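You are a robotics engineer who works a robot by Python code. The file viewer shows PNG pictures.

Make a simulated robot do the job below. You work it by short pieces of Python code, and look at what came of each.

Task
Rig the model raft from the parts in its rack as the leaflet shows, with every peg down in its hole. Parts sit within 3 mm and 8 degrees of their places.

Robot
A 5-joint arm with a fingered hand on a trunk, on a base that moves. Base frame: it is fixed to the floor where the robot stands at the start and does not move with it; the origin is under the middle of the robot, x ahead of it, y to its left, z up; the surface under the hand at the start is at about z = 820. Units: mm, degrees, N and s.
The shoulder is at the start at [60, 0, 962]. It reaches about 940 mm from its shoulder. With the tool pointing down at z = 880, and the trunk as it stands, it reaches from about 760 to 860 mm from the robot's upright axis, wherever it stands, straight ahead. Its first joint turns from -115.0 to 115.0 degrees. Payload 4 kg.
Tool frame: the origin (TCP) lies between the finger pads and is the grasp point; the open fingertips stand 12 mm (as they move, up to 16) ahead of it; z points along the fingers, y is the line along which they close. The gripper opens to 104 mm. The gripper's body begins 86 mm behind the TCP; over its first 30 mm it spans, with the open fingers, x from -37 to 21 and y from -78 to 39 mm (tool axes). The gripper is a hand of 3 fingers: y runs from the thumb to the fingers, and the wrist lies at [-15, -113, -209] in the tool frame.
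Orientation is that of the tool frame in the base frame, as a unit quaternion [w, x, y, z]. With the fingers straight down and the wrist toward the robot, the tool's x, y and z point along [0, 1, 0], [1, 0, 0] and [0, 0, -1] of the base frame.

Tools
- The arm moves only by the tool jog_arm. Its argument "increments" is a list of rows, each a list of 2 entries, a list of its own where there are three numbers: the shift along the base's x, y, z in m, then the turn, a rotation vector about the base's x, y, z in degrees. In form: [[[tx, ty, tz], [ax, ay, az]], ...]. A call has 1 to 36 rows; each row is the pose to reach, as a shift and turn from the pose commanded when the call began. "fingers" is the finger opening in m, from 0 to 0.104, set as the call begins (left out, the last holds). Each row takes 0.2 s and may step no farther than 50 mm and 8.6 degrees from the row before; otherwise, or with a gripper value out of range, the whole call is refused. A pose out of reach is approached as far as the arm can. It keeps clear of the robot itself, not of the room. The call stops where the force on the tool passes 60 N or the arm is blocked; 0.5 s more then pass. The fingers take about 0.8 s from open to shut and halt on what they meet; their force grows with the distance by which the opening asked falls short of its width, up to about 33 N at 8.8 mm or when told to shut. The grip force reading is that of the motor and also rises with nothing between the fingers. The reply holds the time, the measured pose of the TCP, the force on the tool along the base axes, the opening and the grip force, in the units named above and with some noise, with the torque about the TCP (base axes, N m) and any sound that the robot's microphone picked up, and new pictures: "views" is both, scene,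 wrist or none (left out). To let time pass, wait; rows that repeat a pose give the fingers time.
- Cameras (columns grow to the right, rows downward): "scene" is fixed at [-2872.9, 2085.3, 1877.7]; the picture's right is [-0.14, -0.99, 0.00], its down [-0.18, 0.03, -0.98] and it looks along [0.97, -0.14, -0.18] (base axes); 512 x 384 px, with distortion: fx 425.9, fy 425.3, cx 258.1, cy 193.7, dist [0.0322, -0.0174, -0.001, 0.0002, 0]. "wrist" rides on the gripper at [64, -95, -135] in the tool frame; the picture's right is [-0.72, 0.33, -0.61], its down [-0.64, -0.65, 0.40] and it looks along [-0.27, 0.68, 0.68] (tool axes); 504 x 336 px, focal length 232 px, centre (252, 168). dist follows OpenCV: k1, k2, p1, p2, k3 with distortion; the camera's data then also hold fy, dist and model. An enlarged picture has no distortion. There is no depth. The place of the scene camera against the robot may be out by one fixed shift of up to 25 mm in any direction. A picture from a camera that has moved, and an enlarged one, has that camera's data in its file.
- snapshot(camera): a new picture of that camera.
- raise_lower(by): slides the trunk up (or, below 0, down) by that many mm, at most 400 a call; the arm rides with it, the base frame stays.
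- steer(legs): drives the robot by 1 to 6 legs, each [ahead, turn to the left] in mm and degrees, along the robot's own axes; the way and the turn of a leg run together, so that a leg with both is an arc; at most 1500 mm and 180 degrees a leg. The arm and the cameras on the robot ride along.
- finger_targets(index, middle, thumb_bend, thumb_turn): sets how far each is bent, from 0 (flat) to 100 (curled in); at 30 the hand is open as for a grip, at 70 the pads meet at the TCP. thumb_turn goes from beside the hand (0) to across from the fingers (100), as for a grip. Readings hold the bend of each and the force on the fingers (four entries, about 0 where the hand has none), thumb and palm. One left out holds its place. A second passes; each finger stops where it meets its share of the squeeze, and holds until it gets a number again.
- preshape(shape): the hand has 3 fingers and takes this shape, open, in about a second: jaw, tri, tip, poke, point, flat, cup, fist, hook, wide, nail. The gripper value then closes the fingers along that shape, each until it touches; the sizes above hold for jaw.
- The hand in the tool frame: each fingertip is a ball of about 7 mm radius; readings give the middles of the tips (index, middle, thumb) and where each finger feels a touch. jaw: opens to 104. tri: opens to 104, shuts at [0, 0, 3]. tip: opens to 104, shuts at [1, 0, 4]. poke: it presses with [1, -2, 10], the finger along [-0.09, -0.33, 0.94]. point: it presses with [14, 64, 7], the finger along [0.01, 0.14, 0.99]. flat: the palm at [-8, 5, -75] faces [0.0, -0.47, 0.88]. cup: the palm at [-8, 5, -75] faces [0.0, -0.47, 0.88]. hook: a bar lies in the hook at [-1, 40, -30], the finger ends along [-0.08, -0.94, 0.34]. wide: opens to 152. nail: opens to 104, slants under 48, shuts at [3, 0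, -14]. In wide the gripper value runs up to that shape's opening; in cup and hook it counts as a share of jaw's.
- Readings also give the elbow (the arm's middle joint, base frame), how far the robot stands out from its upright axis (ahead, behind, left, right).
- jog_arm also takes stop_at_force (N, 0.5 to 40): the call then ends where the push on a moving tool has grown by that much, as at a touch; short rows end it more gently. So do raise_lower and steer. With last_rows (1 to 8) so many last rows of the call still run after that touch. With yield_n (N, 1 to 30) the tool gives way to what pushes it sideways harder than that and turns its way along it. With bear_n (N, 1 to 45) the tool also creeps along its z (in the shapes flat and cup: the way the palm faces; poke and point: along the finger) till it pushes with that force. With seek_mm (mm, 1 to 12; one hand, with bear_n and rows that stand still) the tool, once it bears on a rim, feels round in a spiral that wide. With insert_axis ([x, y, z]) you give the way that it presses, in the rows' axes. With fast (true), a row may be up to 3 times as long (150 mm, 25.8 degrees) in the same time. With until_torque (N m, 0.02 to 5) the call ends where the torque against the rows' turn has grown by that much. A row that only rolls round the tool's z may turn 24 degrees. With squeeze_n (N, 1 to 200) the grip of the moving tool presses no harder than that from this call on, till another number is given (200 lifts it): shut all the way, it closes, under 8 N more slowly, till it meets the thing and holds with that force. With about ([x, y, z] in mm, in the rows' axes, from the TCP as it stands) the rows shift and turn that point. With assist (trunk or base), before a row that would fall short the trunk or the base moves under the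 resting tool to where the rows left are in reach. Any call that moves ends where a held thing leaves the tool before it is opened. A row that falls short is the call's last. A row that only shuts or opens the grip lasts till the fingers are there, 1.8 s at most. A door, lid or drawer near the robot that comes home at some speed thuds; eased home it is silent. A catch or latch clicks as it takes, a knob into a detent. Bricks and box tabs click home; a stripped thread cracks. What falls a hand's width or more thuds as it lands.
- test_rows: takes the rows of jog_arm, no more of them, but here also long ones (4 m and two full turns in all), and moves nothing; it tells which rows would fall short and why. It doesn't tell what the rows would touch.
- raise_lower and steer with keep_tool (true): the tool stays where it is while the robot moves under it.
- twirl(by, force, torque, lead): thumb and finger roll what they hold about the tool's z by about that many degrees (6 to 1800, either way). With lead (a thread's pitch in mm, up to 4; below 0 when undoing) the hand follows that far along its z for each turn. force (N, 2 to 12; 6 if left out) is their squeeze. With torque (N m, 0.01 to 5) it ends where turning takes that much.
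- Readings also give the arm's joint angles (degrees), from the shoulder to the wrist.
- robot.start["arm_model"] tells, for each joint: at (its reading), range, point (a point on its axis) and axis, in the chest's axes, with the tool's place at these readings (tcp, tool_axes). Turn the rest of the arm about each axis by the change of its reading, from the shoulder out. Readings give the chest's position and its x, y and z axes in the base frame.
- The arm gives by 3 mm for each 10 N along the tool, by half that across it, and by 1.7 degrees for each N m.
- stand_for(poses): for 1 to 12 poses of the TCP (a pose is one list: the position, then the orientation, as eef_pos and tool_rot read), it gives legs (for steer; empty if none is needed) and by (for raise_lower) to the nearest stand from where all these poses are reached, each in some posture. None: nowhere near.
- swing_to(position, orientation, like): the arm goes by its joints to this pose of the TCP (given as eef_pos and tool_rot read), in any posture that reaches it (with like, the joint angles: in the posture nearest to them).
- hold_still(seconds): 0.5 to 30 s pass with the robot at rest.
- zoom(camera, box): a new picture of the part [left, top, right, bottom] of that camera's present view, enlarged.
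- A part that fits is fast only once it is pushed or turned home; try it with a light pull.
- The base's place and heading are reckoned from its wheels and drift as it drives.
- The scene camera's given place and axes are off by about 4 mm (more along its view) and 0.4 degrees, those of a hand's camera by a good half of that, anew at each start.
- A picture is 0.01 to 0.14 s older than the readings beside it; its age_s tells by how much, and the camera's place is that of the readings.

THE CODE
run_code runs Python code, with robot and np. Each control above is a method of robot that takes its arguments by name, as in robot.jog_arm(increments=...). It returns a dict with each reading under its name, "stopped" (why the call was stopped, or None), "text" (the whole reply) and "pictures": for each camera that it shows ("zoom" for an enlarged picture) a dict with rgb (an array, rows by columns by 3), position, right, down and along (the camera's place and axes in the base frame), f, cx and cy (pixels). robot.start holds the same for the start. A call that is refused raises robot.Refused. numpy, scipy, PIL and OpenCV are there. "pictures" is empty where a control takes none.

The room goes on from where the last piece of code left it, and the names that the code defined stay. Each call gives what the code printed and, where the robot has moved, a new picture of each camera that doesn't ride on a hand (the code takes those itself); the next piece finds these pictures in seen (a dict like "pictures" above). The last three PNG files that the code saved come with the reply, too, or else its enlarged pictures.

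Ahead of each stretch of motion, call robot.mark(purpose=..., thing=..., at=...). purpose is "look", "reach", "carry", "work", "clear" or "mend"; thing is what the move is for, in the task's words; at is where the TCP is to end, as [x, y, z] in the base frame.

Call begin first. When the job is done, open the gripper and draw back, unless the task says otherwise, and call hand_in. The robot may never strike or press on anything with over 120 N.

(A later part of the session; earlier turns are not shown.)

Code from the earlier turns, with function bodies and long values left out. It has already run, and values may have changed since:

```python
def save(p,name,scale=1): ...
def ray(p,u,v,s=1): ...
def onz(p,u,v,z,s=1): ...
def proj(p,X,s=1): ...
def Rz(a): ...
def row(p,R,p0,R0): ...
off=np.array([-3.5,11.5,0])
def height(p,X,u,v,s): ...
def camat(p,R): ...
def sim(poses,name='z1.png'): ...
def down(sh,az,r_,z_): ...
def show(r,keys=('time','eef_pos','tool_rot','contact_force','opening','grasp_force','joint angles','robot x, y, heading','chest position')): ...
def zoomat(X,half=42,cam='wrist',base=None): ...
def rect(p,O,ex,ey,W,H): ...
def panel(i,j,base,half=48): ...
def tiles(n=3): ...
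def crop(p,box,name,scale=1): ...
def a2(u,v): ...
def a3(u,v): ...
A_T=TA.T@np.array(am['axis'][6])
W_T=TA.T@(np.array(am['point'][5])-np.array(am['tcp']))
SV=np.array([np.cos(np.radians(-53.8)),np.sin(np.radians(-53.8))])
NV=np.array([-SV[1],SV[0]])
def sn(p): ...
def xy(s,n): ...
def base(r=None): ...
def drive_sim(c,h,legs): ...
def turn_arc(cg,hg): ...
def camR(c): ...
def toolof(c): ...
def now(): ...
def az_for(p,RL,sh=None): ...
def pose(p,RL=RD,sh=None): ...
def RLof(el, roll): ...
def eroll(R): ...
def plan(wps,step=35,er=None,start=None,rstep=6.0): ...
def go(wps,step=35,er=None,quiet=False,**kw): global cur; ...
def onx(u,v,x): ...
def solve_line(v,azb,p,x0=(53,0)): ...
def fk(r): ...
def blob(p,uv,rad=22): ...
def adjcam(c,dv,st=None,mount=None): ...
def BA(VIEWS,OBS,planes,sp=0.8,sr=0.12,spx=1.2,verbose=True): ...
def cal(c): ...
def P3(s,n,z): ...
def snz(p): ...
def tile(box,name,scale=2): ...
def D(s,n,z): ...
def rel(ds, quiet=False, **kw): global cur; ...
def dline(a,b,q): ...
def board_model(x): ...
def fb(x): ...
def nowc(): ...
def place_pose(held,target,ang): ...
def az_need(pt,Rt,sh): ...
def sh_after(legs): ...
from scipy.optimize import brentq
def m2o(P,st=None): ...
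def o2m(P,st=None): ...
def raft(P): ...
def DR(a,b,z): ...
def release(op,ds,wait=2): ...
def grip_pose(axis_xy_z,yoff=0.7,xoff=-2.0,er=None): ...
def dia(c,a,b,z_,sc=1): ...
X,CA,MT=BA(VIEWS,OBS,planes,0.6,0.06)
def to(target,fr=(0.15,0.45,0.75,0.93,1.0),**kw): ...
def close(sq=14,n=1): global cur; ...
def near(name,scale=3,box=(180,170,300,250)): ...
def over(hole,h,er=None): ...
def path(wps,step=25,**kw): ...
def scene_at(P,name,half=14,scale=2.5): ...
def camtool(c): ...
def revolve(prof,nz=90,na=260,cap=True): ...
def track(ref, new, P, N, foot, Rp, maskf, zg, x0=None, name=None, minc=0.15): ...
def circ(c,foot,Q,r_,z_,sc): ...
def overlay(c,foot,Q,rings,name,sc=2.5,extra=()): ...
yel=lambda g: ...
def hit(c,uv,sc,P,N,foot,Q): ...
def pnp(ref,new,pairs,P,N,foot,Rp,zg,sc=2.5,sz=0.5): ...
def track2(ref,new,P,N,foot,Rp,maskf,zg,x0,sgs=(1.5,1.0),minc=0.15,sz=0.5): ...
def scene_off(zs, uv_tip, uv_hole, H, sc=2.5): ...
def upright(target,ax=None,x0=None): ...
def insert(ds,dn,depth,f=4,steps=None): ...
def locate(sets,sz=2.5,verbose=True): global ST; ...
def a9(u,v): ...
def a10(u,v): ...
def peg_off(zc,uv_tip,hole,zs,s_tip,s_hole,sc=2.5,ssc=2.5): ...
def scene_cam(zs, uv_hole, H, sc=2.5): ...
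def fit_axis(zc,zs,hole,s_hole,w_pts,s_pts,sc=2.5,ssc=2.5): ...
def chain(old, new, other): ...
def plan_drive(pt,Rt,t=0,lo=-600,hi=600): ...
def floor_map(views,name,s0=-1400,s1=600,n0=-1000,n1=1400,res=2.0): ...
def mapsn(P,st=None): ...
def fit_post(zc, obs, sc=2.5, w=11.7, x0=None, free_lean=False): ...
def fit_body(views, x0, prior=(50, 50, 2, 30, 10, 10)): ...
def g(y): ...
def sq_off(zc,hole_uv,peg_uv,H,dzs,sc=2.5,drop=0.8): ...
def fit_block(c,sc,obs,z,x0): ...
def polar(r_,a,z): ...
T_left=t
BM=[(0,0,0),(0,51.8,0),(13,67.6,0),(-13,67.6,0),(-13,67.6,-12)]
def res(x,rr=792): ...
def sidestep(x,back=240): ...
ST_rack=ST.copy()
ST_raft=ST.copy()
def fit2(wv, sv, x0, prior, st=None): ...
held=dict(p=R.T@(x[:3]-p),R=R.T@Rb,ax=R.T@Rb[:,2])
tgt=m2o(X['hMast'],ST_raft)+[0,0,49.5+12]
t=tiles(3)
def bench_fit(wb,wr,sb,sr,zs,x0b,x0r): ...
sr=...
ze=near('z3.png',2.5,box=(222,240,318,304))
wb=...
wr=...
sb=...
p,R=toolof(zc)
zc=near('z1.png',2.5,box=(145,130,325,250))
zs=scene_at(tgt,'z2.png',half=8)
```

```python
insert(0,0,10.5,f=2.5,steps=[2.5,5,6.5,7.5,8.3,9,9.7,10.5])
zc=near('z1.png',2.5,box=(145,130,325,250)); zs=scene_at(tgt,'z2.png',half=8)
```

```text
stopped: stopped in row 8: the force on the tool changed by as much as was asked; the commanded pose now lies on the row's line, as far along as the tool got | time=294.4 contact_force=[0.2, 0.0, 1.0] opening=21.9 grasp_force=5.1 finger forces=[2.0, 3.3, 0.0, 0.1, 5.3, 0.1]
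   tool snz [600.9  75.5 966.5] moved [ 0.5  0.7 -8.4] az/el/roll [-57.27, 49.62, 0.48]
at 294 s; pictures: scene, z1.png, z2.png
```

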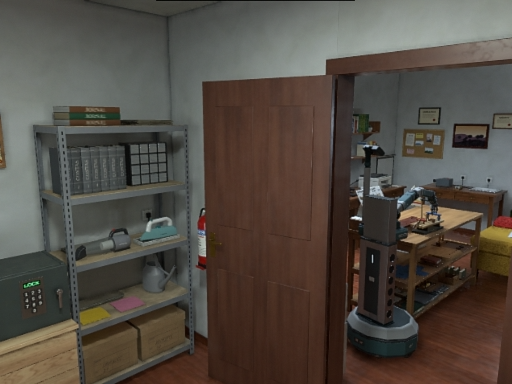

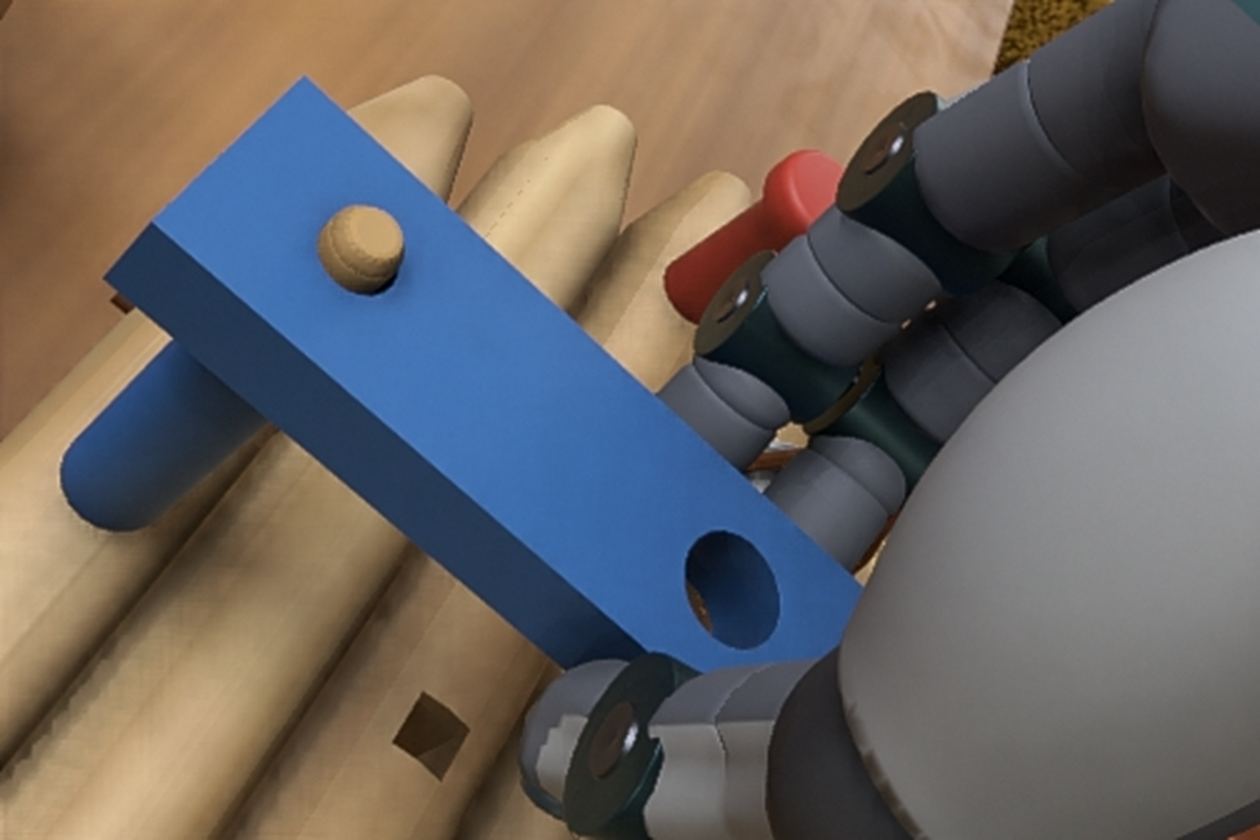

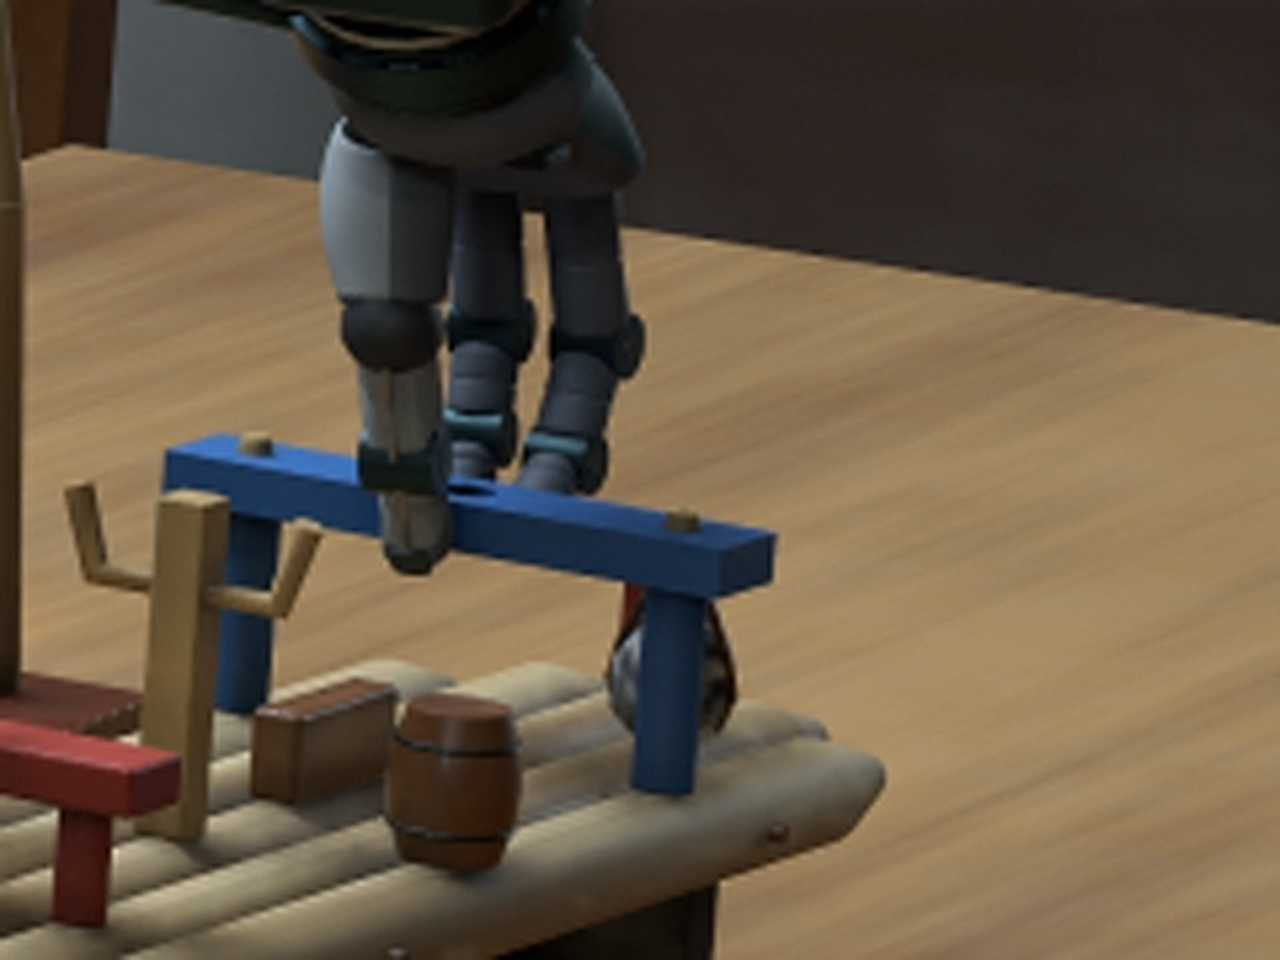

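```python
T_mast=t; ST_mast=ST_raft.copy()
release(0.044,[D(0,0,5),D(-1,0,18),D(-6,0,34),D(-14,0,44)],wait=2)
t=tiles(3); save(t,'w.png',1)
PM=m2o(P3(657,262,887.2),ST_rack)
zs=scene_at(o2m(PM,ST_raft)+[0,0,160]+np.r_[NV*80,0],'z2.png',half=30)
```

```text
stopped: None | time=296.9 contact_force=[0.2, 0.3, -0.6] opening=40.6 grasp_force=0.1 finger forces=[0.1, 0.0, 0.0, 0.0, 0.1, 0.0]
   tool snz [ 587.1   75.6 1011.1] moved [-13.9   0.1  44.6] az/el/roll [-57.33, 49.63, 0.41]
at 297 s; pictures: scene, w.png, z2.png
```

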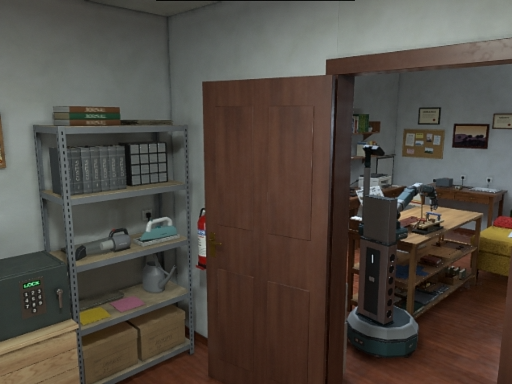

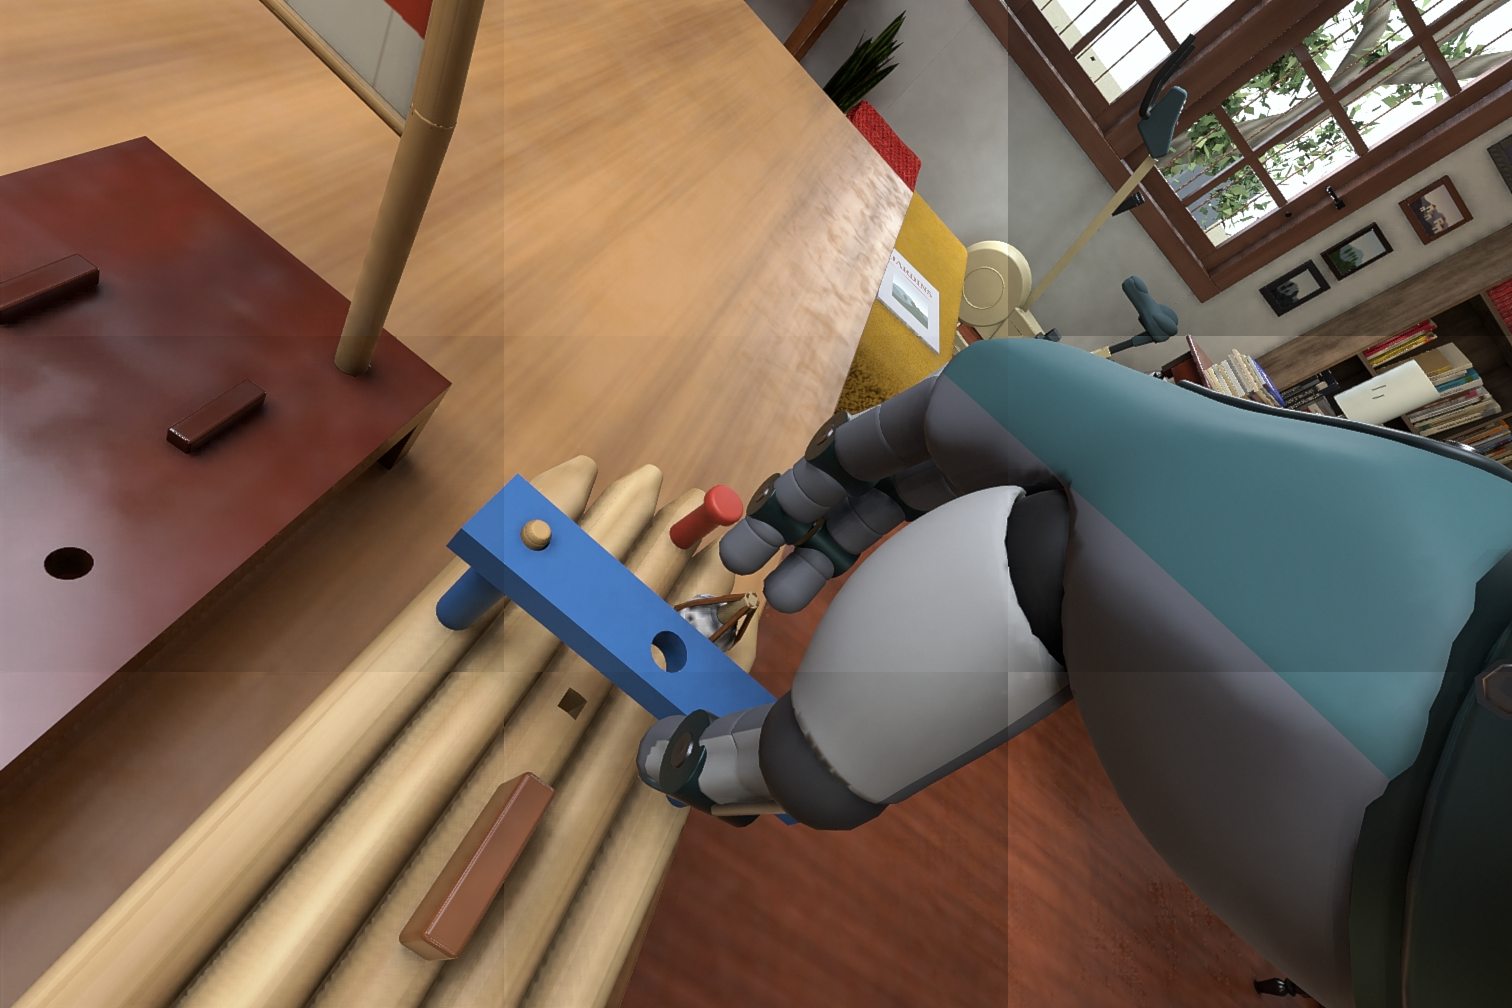

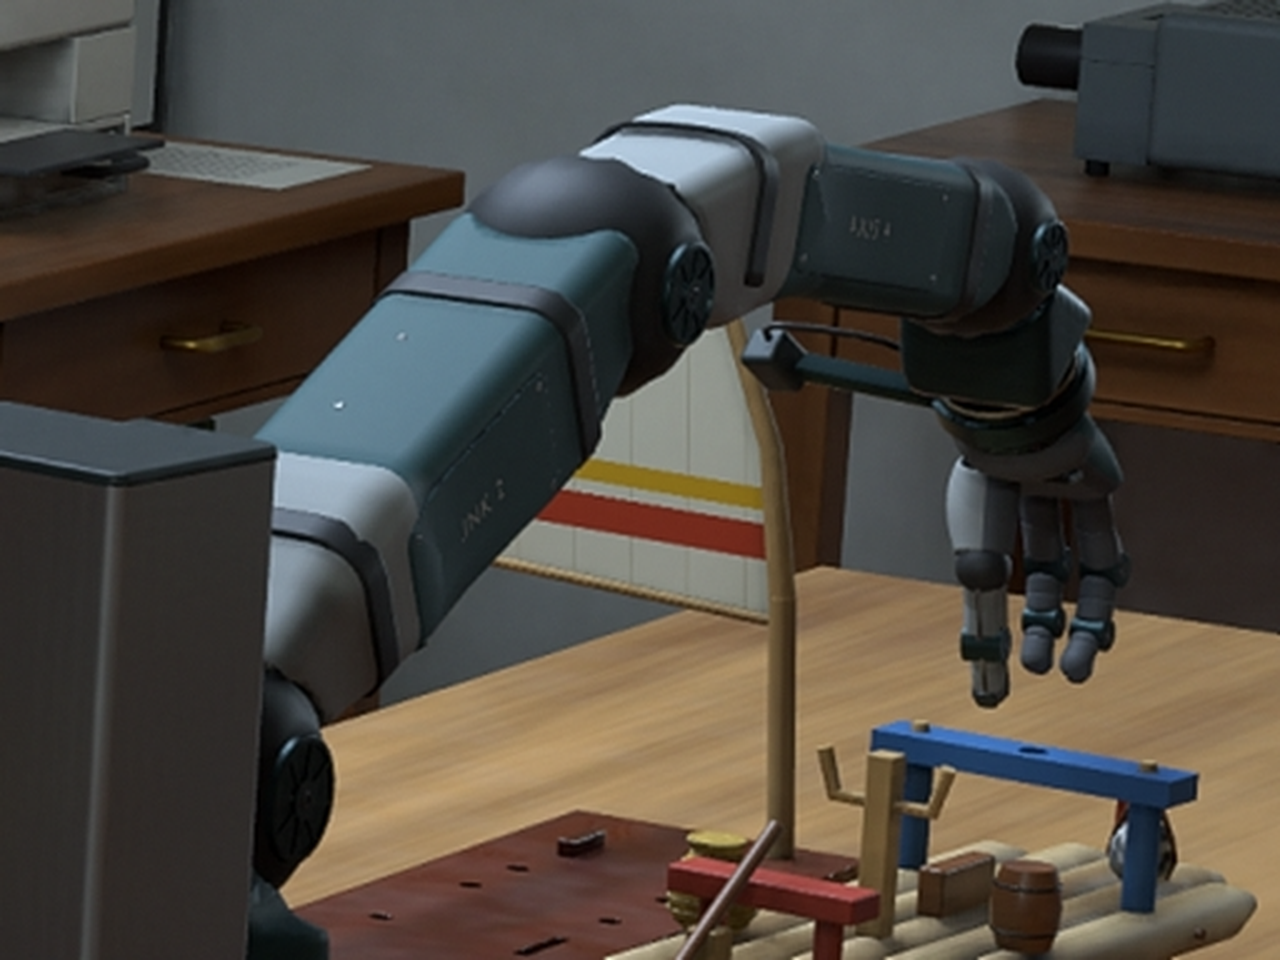

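```python
ST=ST_raft.copy(); old=ST_raft.copy()
X['benchM']=X['hMast']+[0,0,61.5]
locate([(t,{'hMast':(572,703),'benchM':(669,651.5),'pinA':(538.5,531)},1)],sz=1); print(snz(m2o(X['hMast'])))
ST=ST_rack.copy(); locate([(t,{'rBollard':(69,563),'rackFR':(146,136),'rackNR':(451,383)},1)],sz=1); STk=ST.copy()
foot=onz(cal(t),353,358,887.2+STk[3]); print('foot',snz(foot),'rack map',snz(o2m(foot,STk)))
def inplane(c,uv,foot,hd,sc=1):
    nrm=np.array([np.cos(np.radians(hd)),np.sin(np.radians(hd)),0]); al=np.array([-nrm[1],nrm[0],0])
    o,d=ray(c,*uv,sc); q=o+d*((foot-o)@nrm)/(d@nrm)-foot; return np.round([q@al,q[2]],1).tolist()
hd=-53.8+STk[2]
for nm,uv in [('joint',(432,115)),('boom root',(403,133)),('boom',(268,0)),('mast left',(396,160)),('mast right',(443,170))]: print(nm,inplane(cal(t),uv,foot,hd))
stL=np.array([-8.22,-36.22,-2.26,0.56]); fL=m2o(o2m(foot,STk),stL)
for nm,uv in [('boom end',(677,15)),('boom root',(893,283)),('joint',(902,279)),('kink1',(974,205)),('kink2',(1040,95)),('up',(1068,0))]: print(nm,inplane(cal(T_left),uv,fL,-53.8+stL[2]))
X['rMast']=o2m(foot,STk)
zf=near('z1.png',2.5,box=(95,90,155,130))
```

```text
stand [-11.29, -37.85, -2.81, -0.07] {'hMast': [1.8, 2.4], 'benchM': [-0.7, -0.8], 'pinA': [-0.2, -0.1]}
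[599.6  74.  909.9]
stand [-18.02, -38.89, -3.04, -0.23] {'rBollard': [0.1, -0.5], 'rackFR': [-0.6, -0.1], 'rackNR': [0.6, 1.5]}
foot [684.8 213.1 887. ] rack map [658.6 262.1 887.2]
joint [7.5, 114.1]
boom root [13.0, 101.9]
boom [58.2, 104.9]
mast left [12.1, 92.1]
mast right [-1.3, 101.6]
boom end [239.4, 122.7]
boom root [6.5, 108.1]
joint [4.3, 115.2]
kink1 [10.7, 186.2]
kink2 [35.7, 255.2]
up [65.2, 293.9]
at 297 s; pictures: z1.png
```

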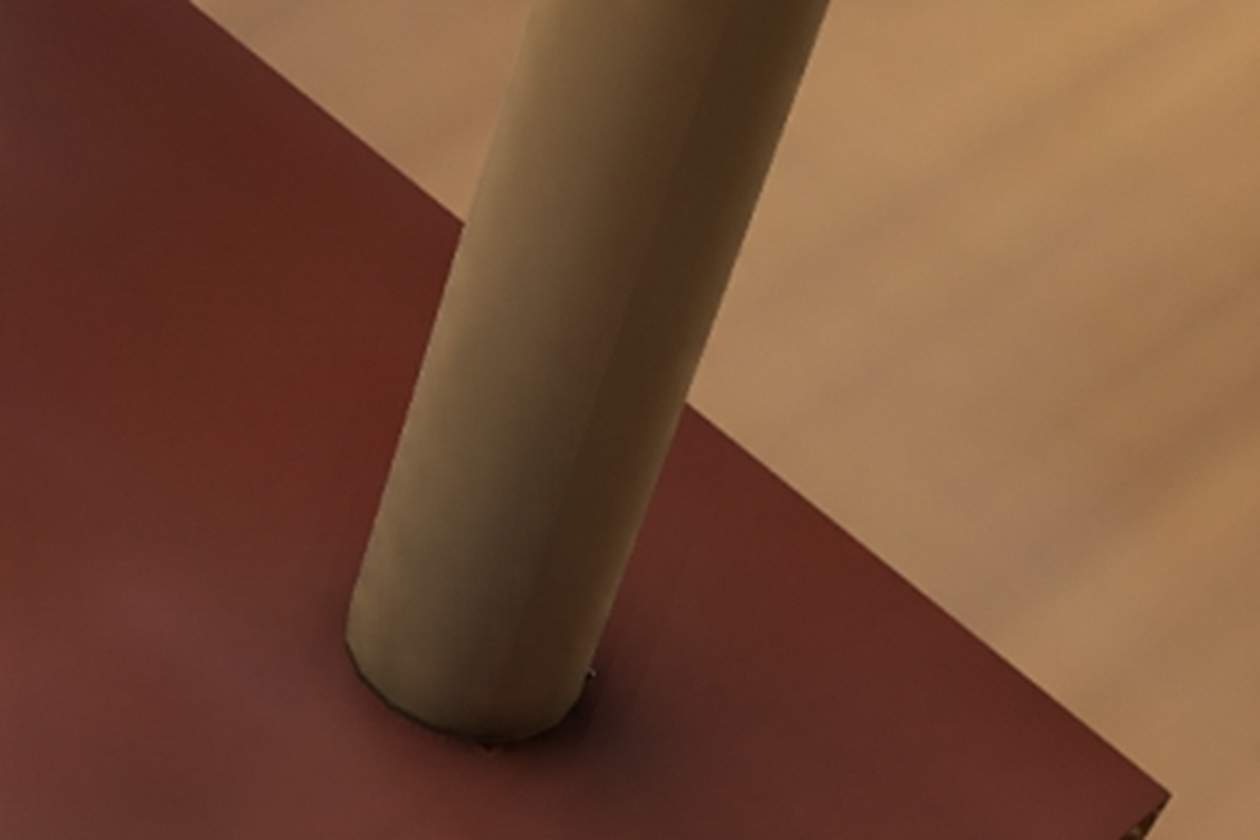

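```python
ST_rack=STk.copy(); ST_raft=np.array([-11.3,-37.8,-3.1,-0.1])
def level_pinch(rho): return (float(np.degrees(np.arctan(A_T[2]/A_T[1]*np.cos(np.radians(rho))))),float(rho))
for rho in (75,80,82,90):
    e=level_pinch(rho); RL=RLof(*e); print(e,'x',RL[:,0].round(2).tolist(),'y',RL[:,1].round(2).tolist(),'z',RL[:,2].round(2).tolist(),'z az',np.degrees(np.arctan2(RL[1,2],RL[0,2])).round(1),'pitch',np.degrees(np.arcsin(-RL[2,2])).round(1))
ERS=level_pinch(82); RL=RLof(*ERS); zaz=np.degrees(np.arctan2(RL[1,2],RL[0,2]))
def sail_pick(st):
    ft=m2o(X['rMast'],st); hd=-53.8+st[2]+90
    al=np.array([np.cos(np.radians(hd)),np.sin(np.radians(hd)),0])
    Rt=Rz(hd-3-zaz)@RL; P=ft+al*(7+20)+[0,0,135]
    return P-Rt@np.array([0,-0.5,3.7]),Rt,al
pt,Rt,al=sail_pick(ST_rack)
c,h,sh=base(); cm=mapsn(c); hm=h-ST_raft[2]+53.8; print('now',cm,hm)
legs=[[-68.,0.],[0.,float(-90-hm)],[float(cm[1]+9+8),0.],[float(372*np.pi/2),90.]]
for i in range(1,5):
    s_,c_,h_=sh_after(legs[:i]); print(mapsn(c_),h_-ST_raft[2]+53.8)
dl=brentq(lambda d:az_need(pt,Rt,sh_after(legs+[[d,0]])[0]),-300,600); s_,c_,h_=sh_after(legs+[[dl,0]]); print(dl,mapsn(c_),np.linalg.norm(pt[:2]-s_))
for nm,q in [('ring',[-15,-58,-135]),('wrist',W_T),('cam',[64,-95,-135]),('knuckle',[-28,20,-80])]:
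    w=pt+Rt@np.array(q,float); print(nm,mapsn(w),w[2].round())
```

```text
(18.955776764046995, 75.0) x [0.31, 0.26, 0.91] y [0.64, -0.77, -0.0] z [0.7, 0.58, -0.41] z az 39.5 pitch 24.0
(12.976647337345222, 80.0) x [0.22, 0.17, 0.96] y [0.62, -0.79, -0.0] z [0.75, 0.59, -0.28] z az 38.1 pitch 16.3
(10.463985224442387, 82.0) x [0.18, 0.14, 0.97] y [0.61, -0.79, -0.0] z [0.77, 0.6, -0.23] z az 37.7 pitch 13.1
(4.6557441036039515e-15, 90.0) x [0.0, 0.0, 1.0] y [0.6, -0.8, -0.0] z [0.8, 0.6, -0.0] z az 37.0 pitch 0.0
now [-282.7  111.2] -8.157182124134287
[-350.   120.8] -8.157182124134287
[-350.   120.8] -89.99999999999999
[-350.    -7.4] -89.99999999999999
[  22.  -379.4] 2.1316282072803006e-14
56.739363185814184 [  78.7 -379.4] 837.6750172611572
ring [591.2 147.8] 1039.0
wrist [532.   78.5] 1056.0
cam [555.1 167.6] 1116.0
knuckle [671.7 194.3] 1014.0
at 297 s; pictures: none, as the robot has not moved
```

```python
THING='mast with sail'
robot.mark(purpose='reach',thing=THING,at=[float(x) for x in pt])
p,R=now(); c,h,sh=base()
hi=polar(600,9.5,1085)
go([p*0.6+hi*0.4+[0,0,25],hi],step=38,er=(42,8))
cur=robot.preshape(shape='tri'); show(cur,('time','opening','fingertips','bend'))
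cur=robot.steer(legs=legs+[[float(dl)-25,0.]]); show(cur)
```

```text
stopped: None | time=298.9 eef_pos=[621.9, 49.9, 1083.9] contact_force=[-0.5, -0.5, -1.2] opening=40.6 grasp_force=0.0 finger forces=[0.1, 0.1, 0.1, 0.0, 0.0, 0.1]
   tool [ 621.1   47.8 1083.3] err [-1.  -1.2 -1.7] az/el/roll [-57.49, 41.88, 7.77] rows 8
stopped: None | time=299.8 opening=98.5 fingertips=[[9.4, 56.9, 3.2], [-8.7, 59.6, 3.9], [0.2, -59.4, 1.6]] bend=[31.0, 30.0, 33.0, 97.0]
stopped: None | time=310.0 eef_pos=[464.1, -442.4, 1084.3] tool_rot=[0.075, 0.95, 0.294, 0.08] contact_force=[0.6, -0.8, 0.0] opening=103.1 grasp_force=0.0 joint angles=[-7.7, 14.2, 0.0, 105.9, 0.0, 11.7, 8.3] robot x, y, heading=[24.0, 48.7, -57.1] chest position=[26.6, 49.7, 1092.0]
at 310 s; pictures: scene
```

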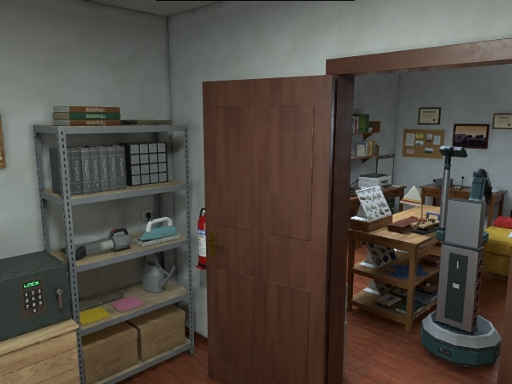

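```python
p,R=now(); c,h,sh=base()
pre=pt-al*95-np.r_[SV*25,0]+[0,0,22]
ang=lambda q:np.degrees(np.arctan2(*(q[:2]-sh)[::-1]))-h
print(ang(p),ang(pre),np.linalg.norm(pre[:2]-sh))
go([polar(635,22,1088),polar(700,36,1078),pre],step=40,er=ERS,fingers=0.044)
t=tiles(3); save(t,'w.png',1); print(cur['fingertips'],cur['joint angles'])
zs=scene_at(o2m(pre,ST_raft)+np.r_[NV*20,0],'z2.png',half=30)
print({k:np.round(proj(cal(t),m2o(X[k],ST_rack))).tolist() for k in ['rMast','rBollard','rBarrel','rPostA','rPostB','rackFR','rackNR']})
```

```text
9.490440639037885 47.70634034135247 768.410683788347
stopped: None | time=313.8 eef_pos=[815.3, -125.5, 1043.5] contact_force=[-0.4, 0.1, 0.2] opening=44.2 grasp_force=0.1 finger forces=[0.0, 0.0, 0.0, 0.0, 0.0, 0.0]
   tool [ 813.8 -127.5 1043.8] err [-3.1  0.6 -1. ] az/el/roll [-12.2, 10.42, 81.79] rows 17
[[9.6, 28.6, 4.1], [-8.8, 29.1, 4.2], [-0.3, -30.2, 2.3]] [-45.1, 44.0, 0.0, 93.0, 0.0, -36.6, 81.8]
{'rMast': [822.0, 869.0], 'rBollard': [766.0, 1263.0], 'rBarrel': [716.0, 1597.0], 'rPostA': [548.0, 1373.0], 'rPostB': [604.0, 1180.0], 'rackFR': [656.0, 840.0], 'rackNR': [892.0, 813.0]}
at 314 s; pictures: scene, w.png, z2.png
```

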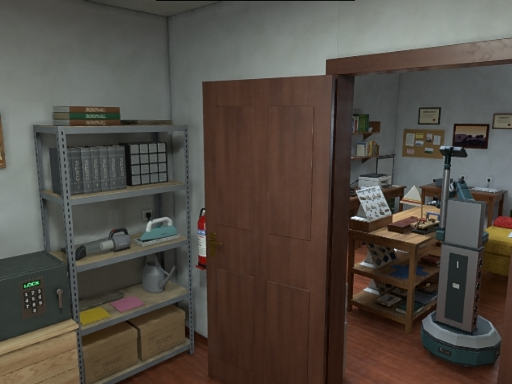

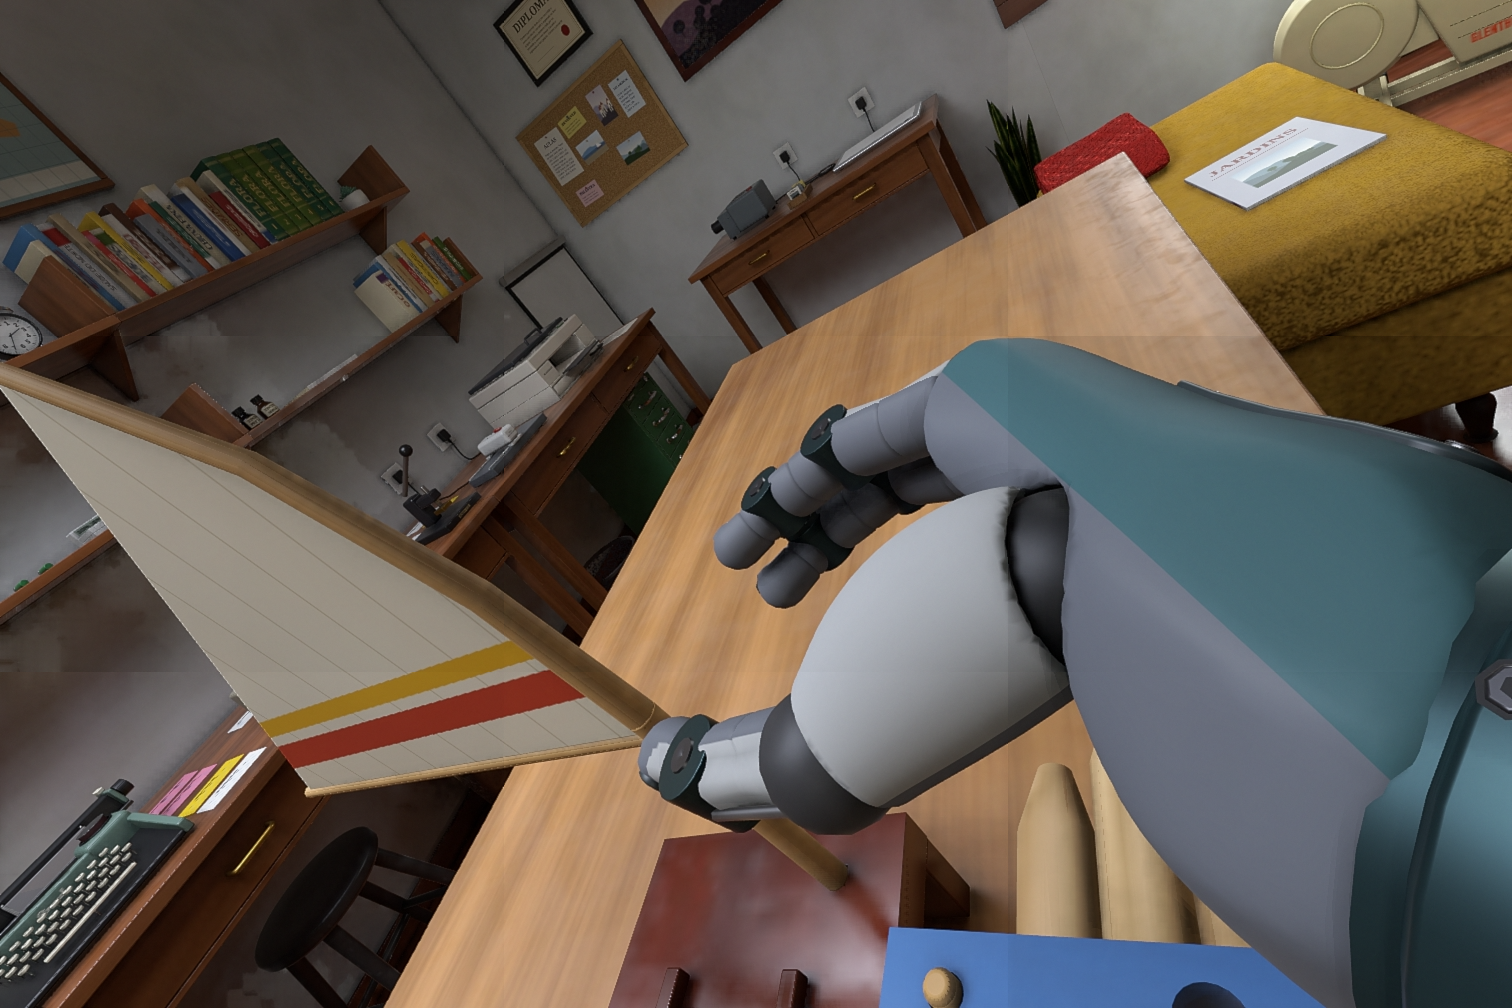

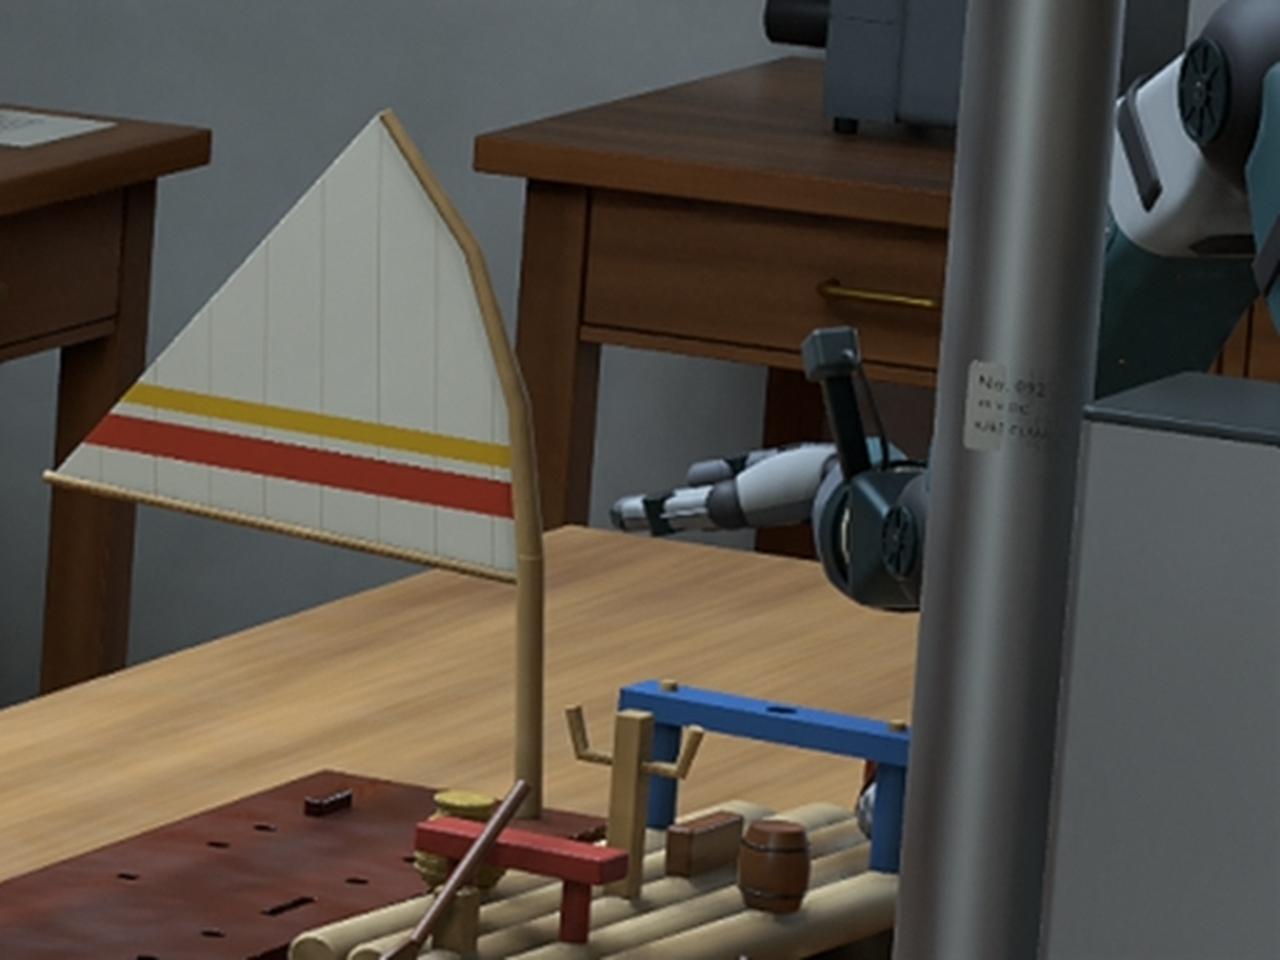

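```python
old=ST_rack.copy(); ST=ST_rack.copy()
zf=near('z1.png',2.5,box=(210,255,330,335))
locate([(t,{'rMast':(835,877),'rackFR':(664,839),'rackNR':(906,812)},1)],sz=1.5); ST_rack=ST.copy(); ST_raft=chain(old,ST_rack,ST_raft); print(ST_raft)
print(proj(cal(t),m2o(X['pinA'],ST_raft)),proj(cal(t),m2o(X['benchM'],ST_raft)))
foot=m2o(X['rMast']); hd=-53.8+ST[2]
for nm,uv in [('boom end',(307,793)),('boom root',(638,743)),('joint',(646,720)),('kink1',(480,595)),('kink2',(243,462))]: print(nm,inplane(cal(t),uv,foot,hd))
fs=o2m(foot,ST_raft)-off
e=proj(zs,fs,2.5); print(e)
for nm,uv in [('foot',(529,815)),('boom end',(45,476)),('boom root',(517,579)),('joint',(530,557)),('kink1',(520,401)),('kink2',(472,250)),('top',(385,113))]: print(nm,inplane(zs,np.array(uv)-np.array([529,815])+e,fs,-53.8+0.2,2.5))
```

```text
stand [-24.5, -41.25, -3.21, 1.0] {'rMast': [-0.6, -10.3], 'rackFR': [0.3, 0.5], 'rackNR': [0.4, 1.0]}
[-17.8 -40.2  -3.3   1. ]
[941.4 982.8] [1219.7 1018.6]
boom end [265.5, 115.3]
boom root [28.5, 98.6]
joint [15.0, 109.4]
kink1 [27.9, 182.6]
kink2 [60.8, 257.3]
[548.6 800.8]
foot [0.1, 0.1]
boom end [245.0, 122.4]
boom root [13.5, 108.4]
joint [8.2, 119.4]
kink1 [18.1, 190.4]
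kink2 [45.4, 256.7]
top [90.8, 314.6]
at 314 s; pictures: z1.png
```

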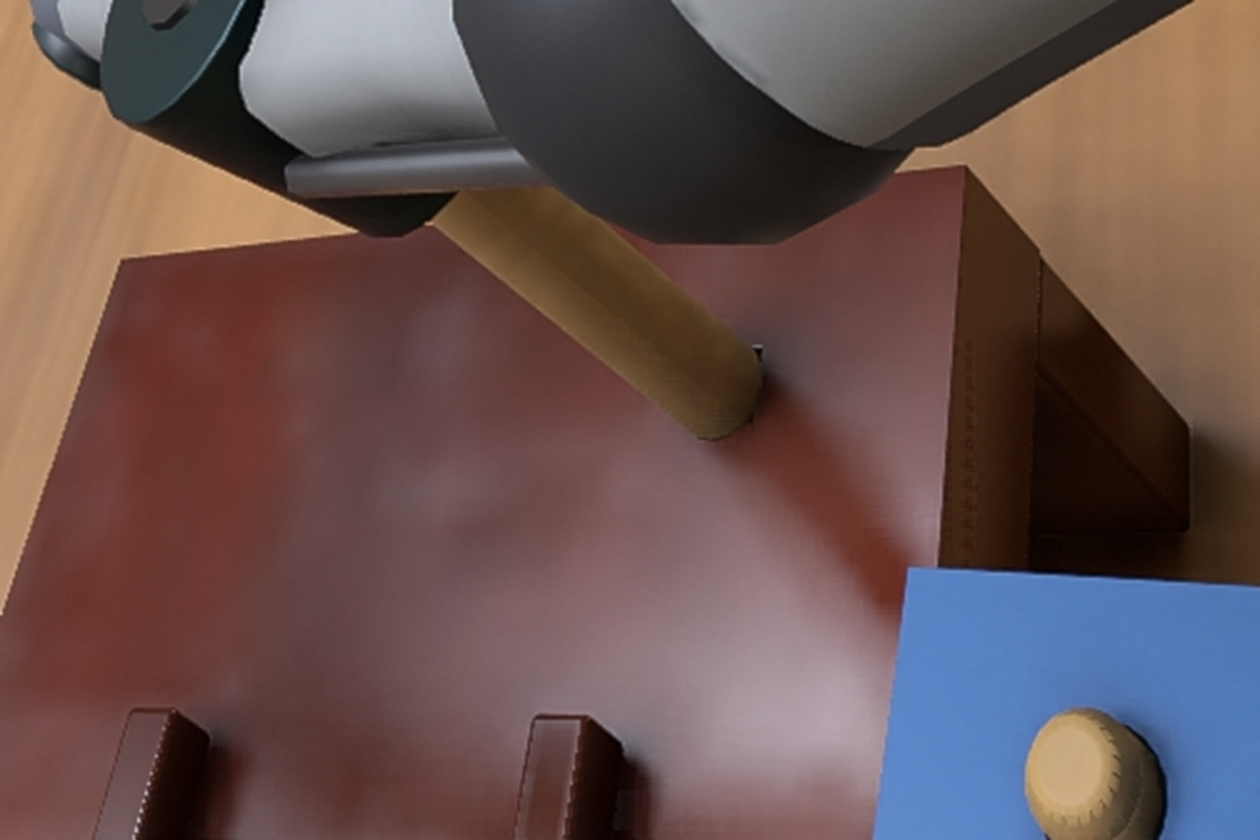

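```python
SM={'foot':(0,0,0),'joint':(0,0,119.7),'k1':(0,5.3,191),'k2':(0,27.8,259.3),'top':(0,69.3,320),'root':(0,6.1,109.1),'end':(0,236.1,138.8)}
wv=[(t,1,[(SM['foot'],(835,877.3)),(SM['joint'],(644,719)),(SM['k1'],(480,595)),(SM['k2'],(243,462)),(SM['end'],(307,793))],1.5)]
sv=(zs,2.5,[(SM[k],uv) for k,uv in [('foot',(529,815)),('end',(45,476)),('root',(517,579)),('joint',(530,557)),('k1',(520,401)),('k2',(472,250)),('top',(385,113))]],2)
xs,Rs=fit2(wv,sv,np.r_[foot,hd,0,3.9],(50,50,1.5,3,2,2))
print('foot in rack map',snz(o2m(xs[:3],ST_rack)),'rack heading',hd)
p,R=now()
def sail_grip(xs,Rs,yaw=3,d=20,hgt=136):
    al=Rs[:,1].copy(); al[2]=0; al/=np.linalg.norm(al)
    Rt=Rz(np.degrees(np.arctan2(al[1],al[0]))-yaw-zaz)@RL; P=xs[:3]+Rs@np.array([0,1+d,hgt])
    return P-Rt@np.array([0.3,-0.6,3.5]),Rt,al
pt,Rt,al=sail_grip(xs,Rs); print(snz(pt),snz(p))
dd,pre=plan_drive(pt,Rt,0,-100,200)
```

```text
at [680.  204.4 886.6] heading -57.02 lean s,n [-1.7  3.4] +- [0.7 0.4 0.3 0.2 0.2 0.1] res [ 2.3  0.9 -0.1 -0.7 -3.1 -1.9  1.9  1.7 -1.4 -0.6  0.8 -0.1  0.2 -2.5  0.3  0.3  0.3  0.5 -0.3  1.  -0.4  0.6 -0.9  0.3]
foot in rack map [655.4 260.6 885.6] rack heading -57.01003262650997
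[ 677.4  229.8 1021.6] [ 654.   139.4 1043.8]
drive 18.443746708021536 shoulder [ 124.3 -395.9] centre [  64.4 -392.3] heading -57.242742054377736 pre [ 659.   230.9 1021.6]
at 314 s; pictures: none, as the robot has not moved
```

```python
robot.mark(purpose='reach',thing=THING,at=[float(x) for x in pt])
go([pt-al*62+[0,0,7],pt-al*30+[0,0,1],pt],step=18,er=ERS,stop_at_force=4)
t=tiles(3); save(t,'w.png',1); print(cur['fingertips'])
zc=near('z1.png',2.5,box=(175,140,325,240))
zs=scene_at(o2m(pt,ST_raft),'z2.png',half=12)
```

```text
stopped: None | time=318.1 eef_pos=[903.5, -91.9, 1022.6] contact_force=[-0.5, 0.4, -0.5] opening=44.2 grasp_force=0.0 finger forces=[0.0, 0.1, 0.1, 0.0, 0.0, 0.1]
   tool [ 902.4  -93.2 1022.1] err [ 1.9 -0.3  0.4] az/el/roll [-8.6, 10.24, 82.02] rows 9
[[9.6, 28.6, 4.1], [-8.8, 29.1, 4.2], [-0.3, -30.2, 2.3]]
at 318 s; pictures: scene, w.png, z1.png, z2.png
```

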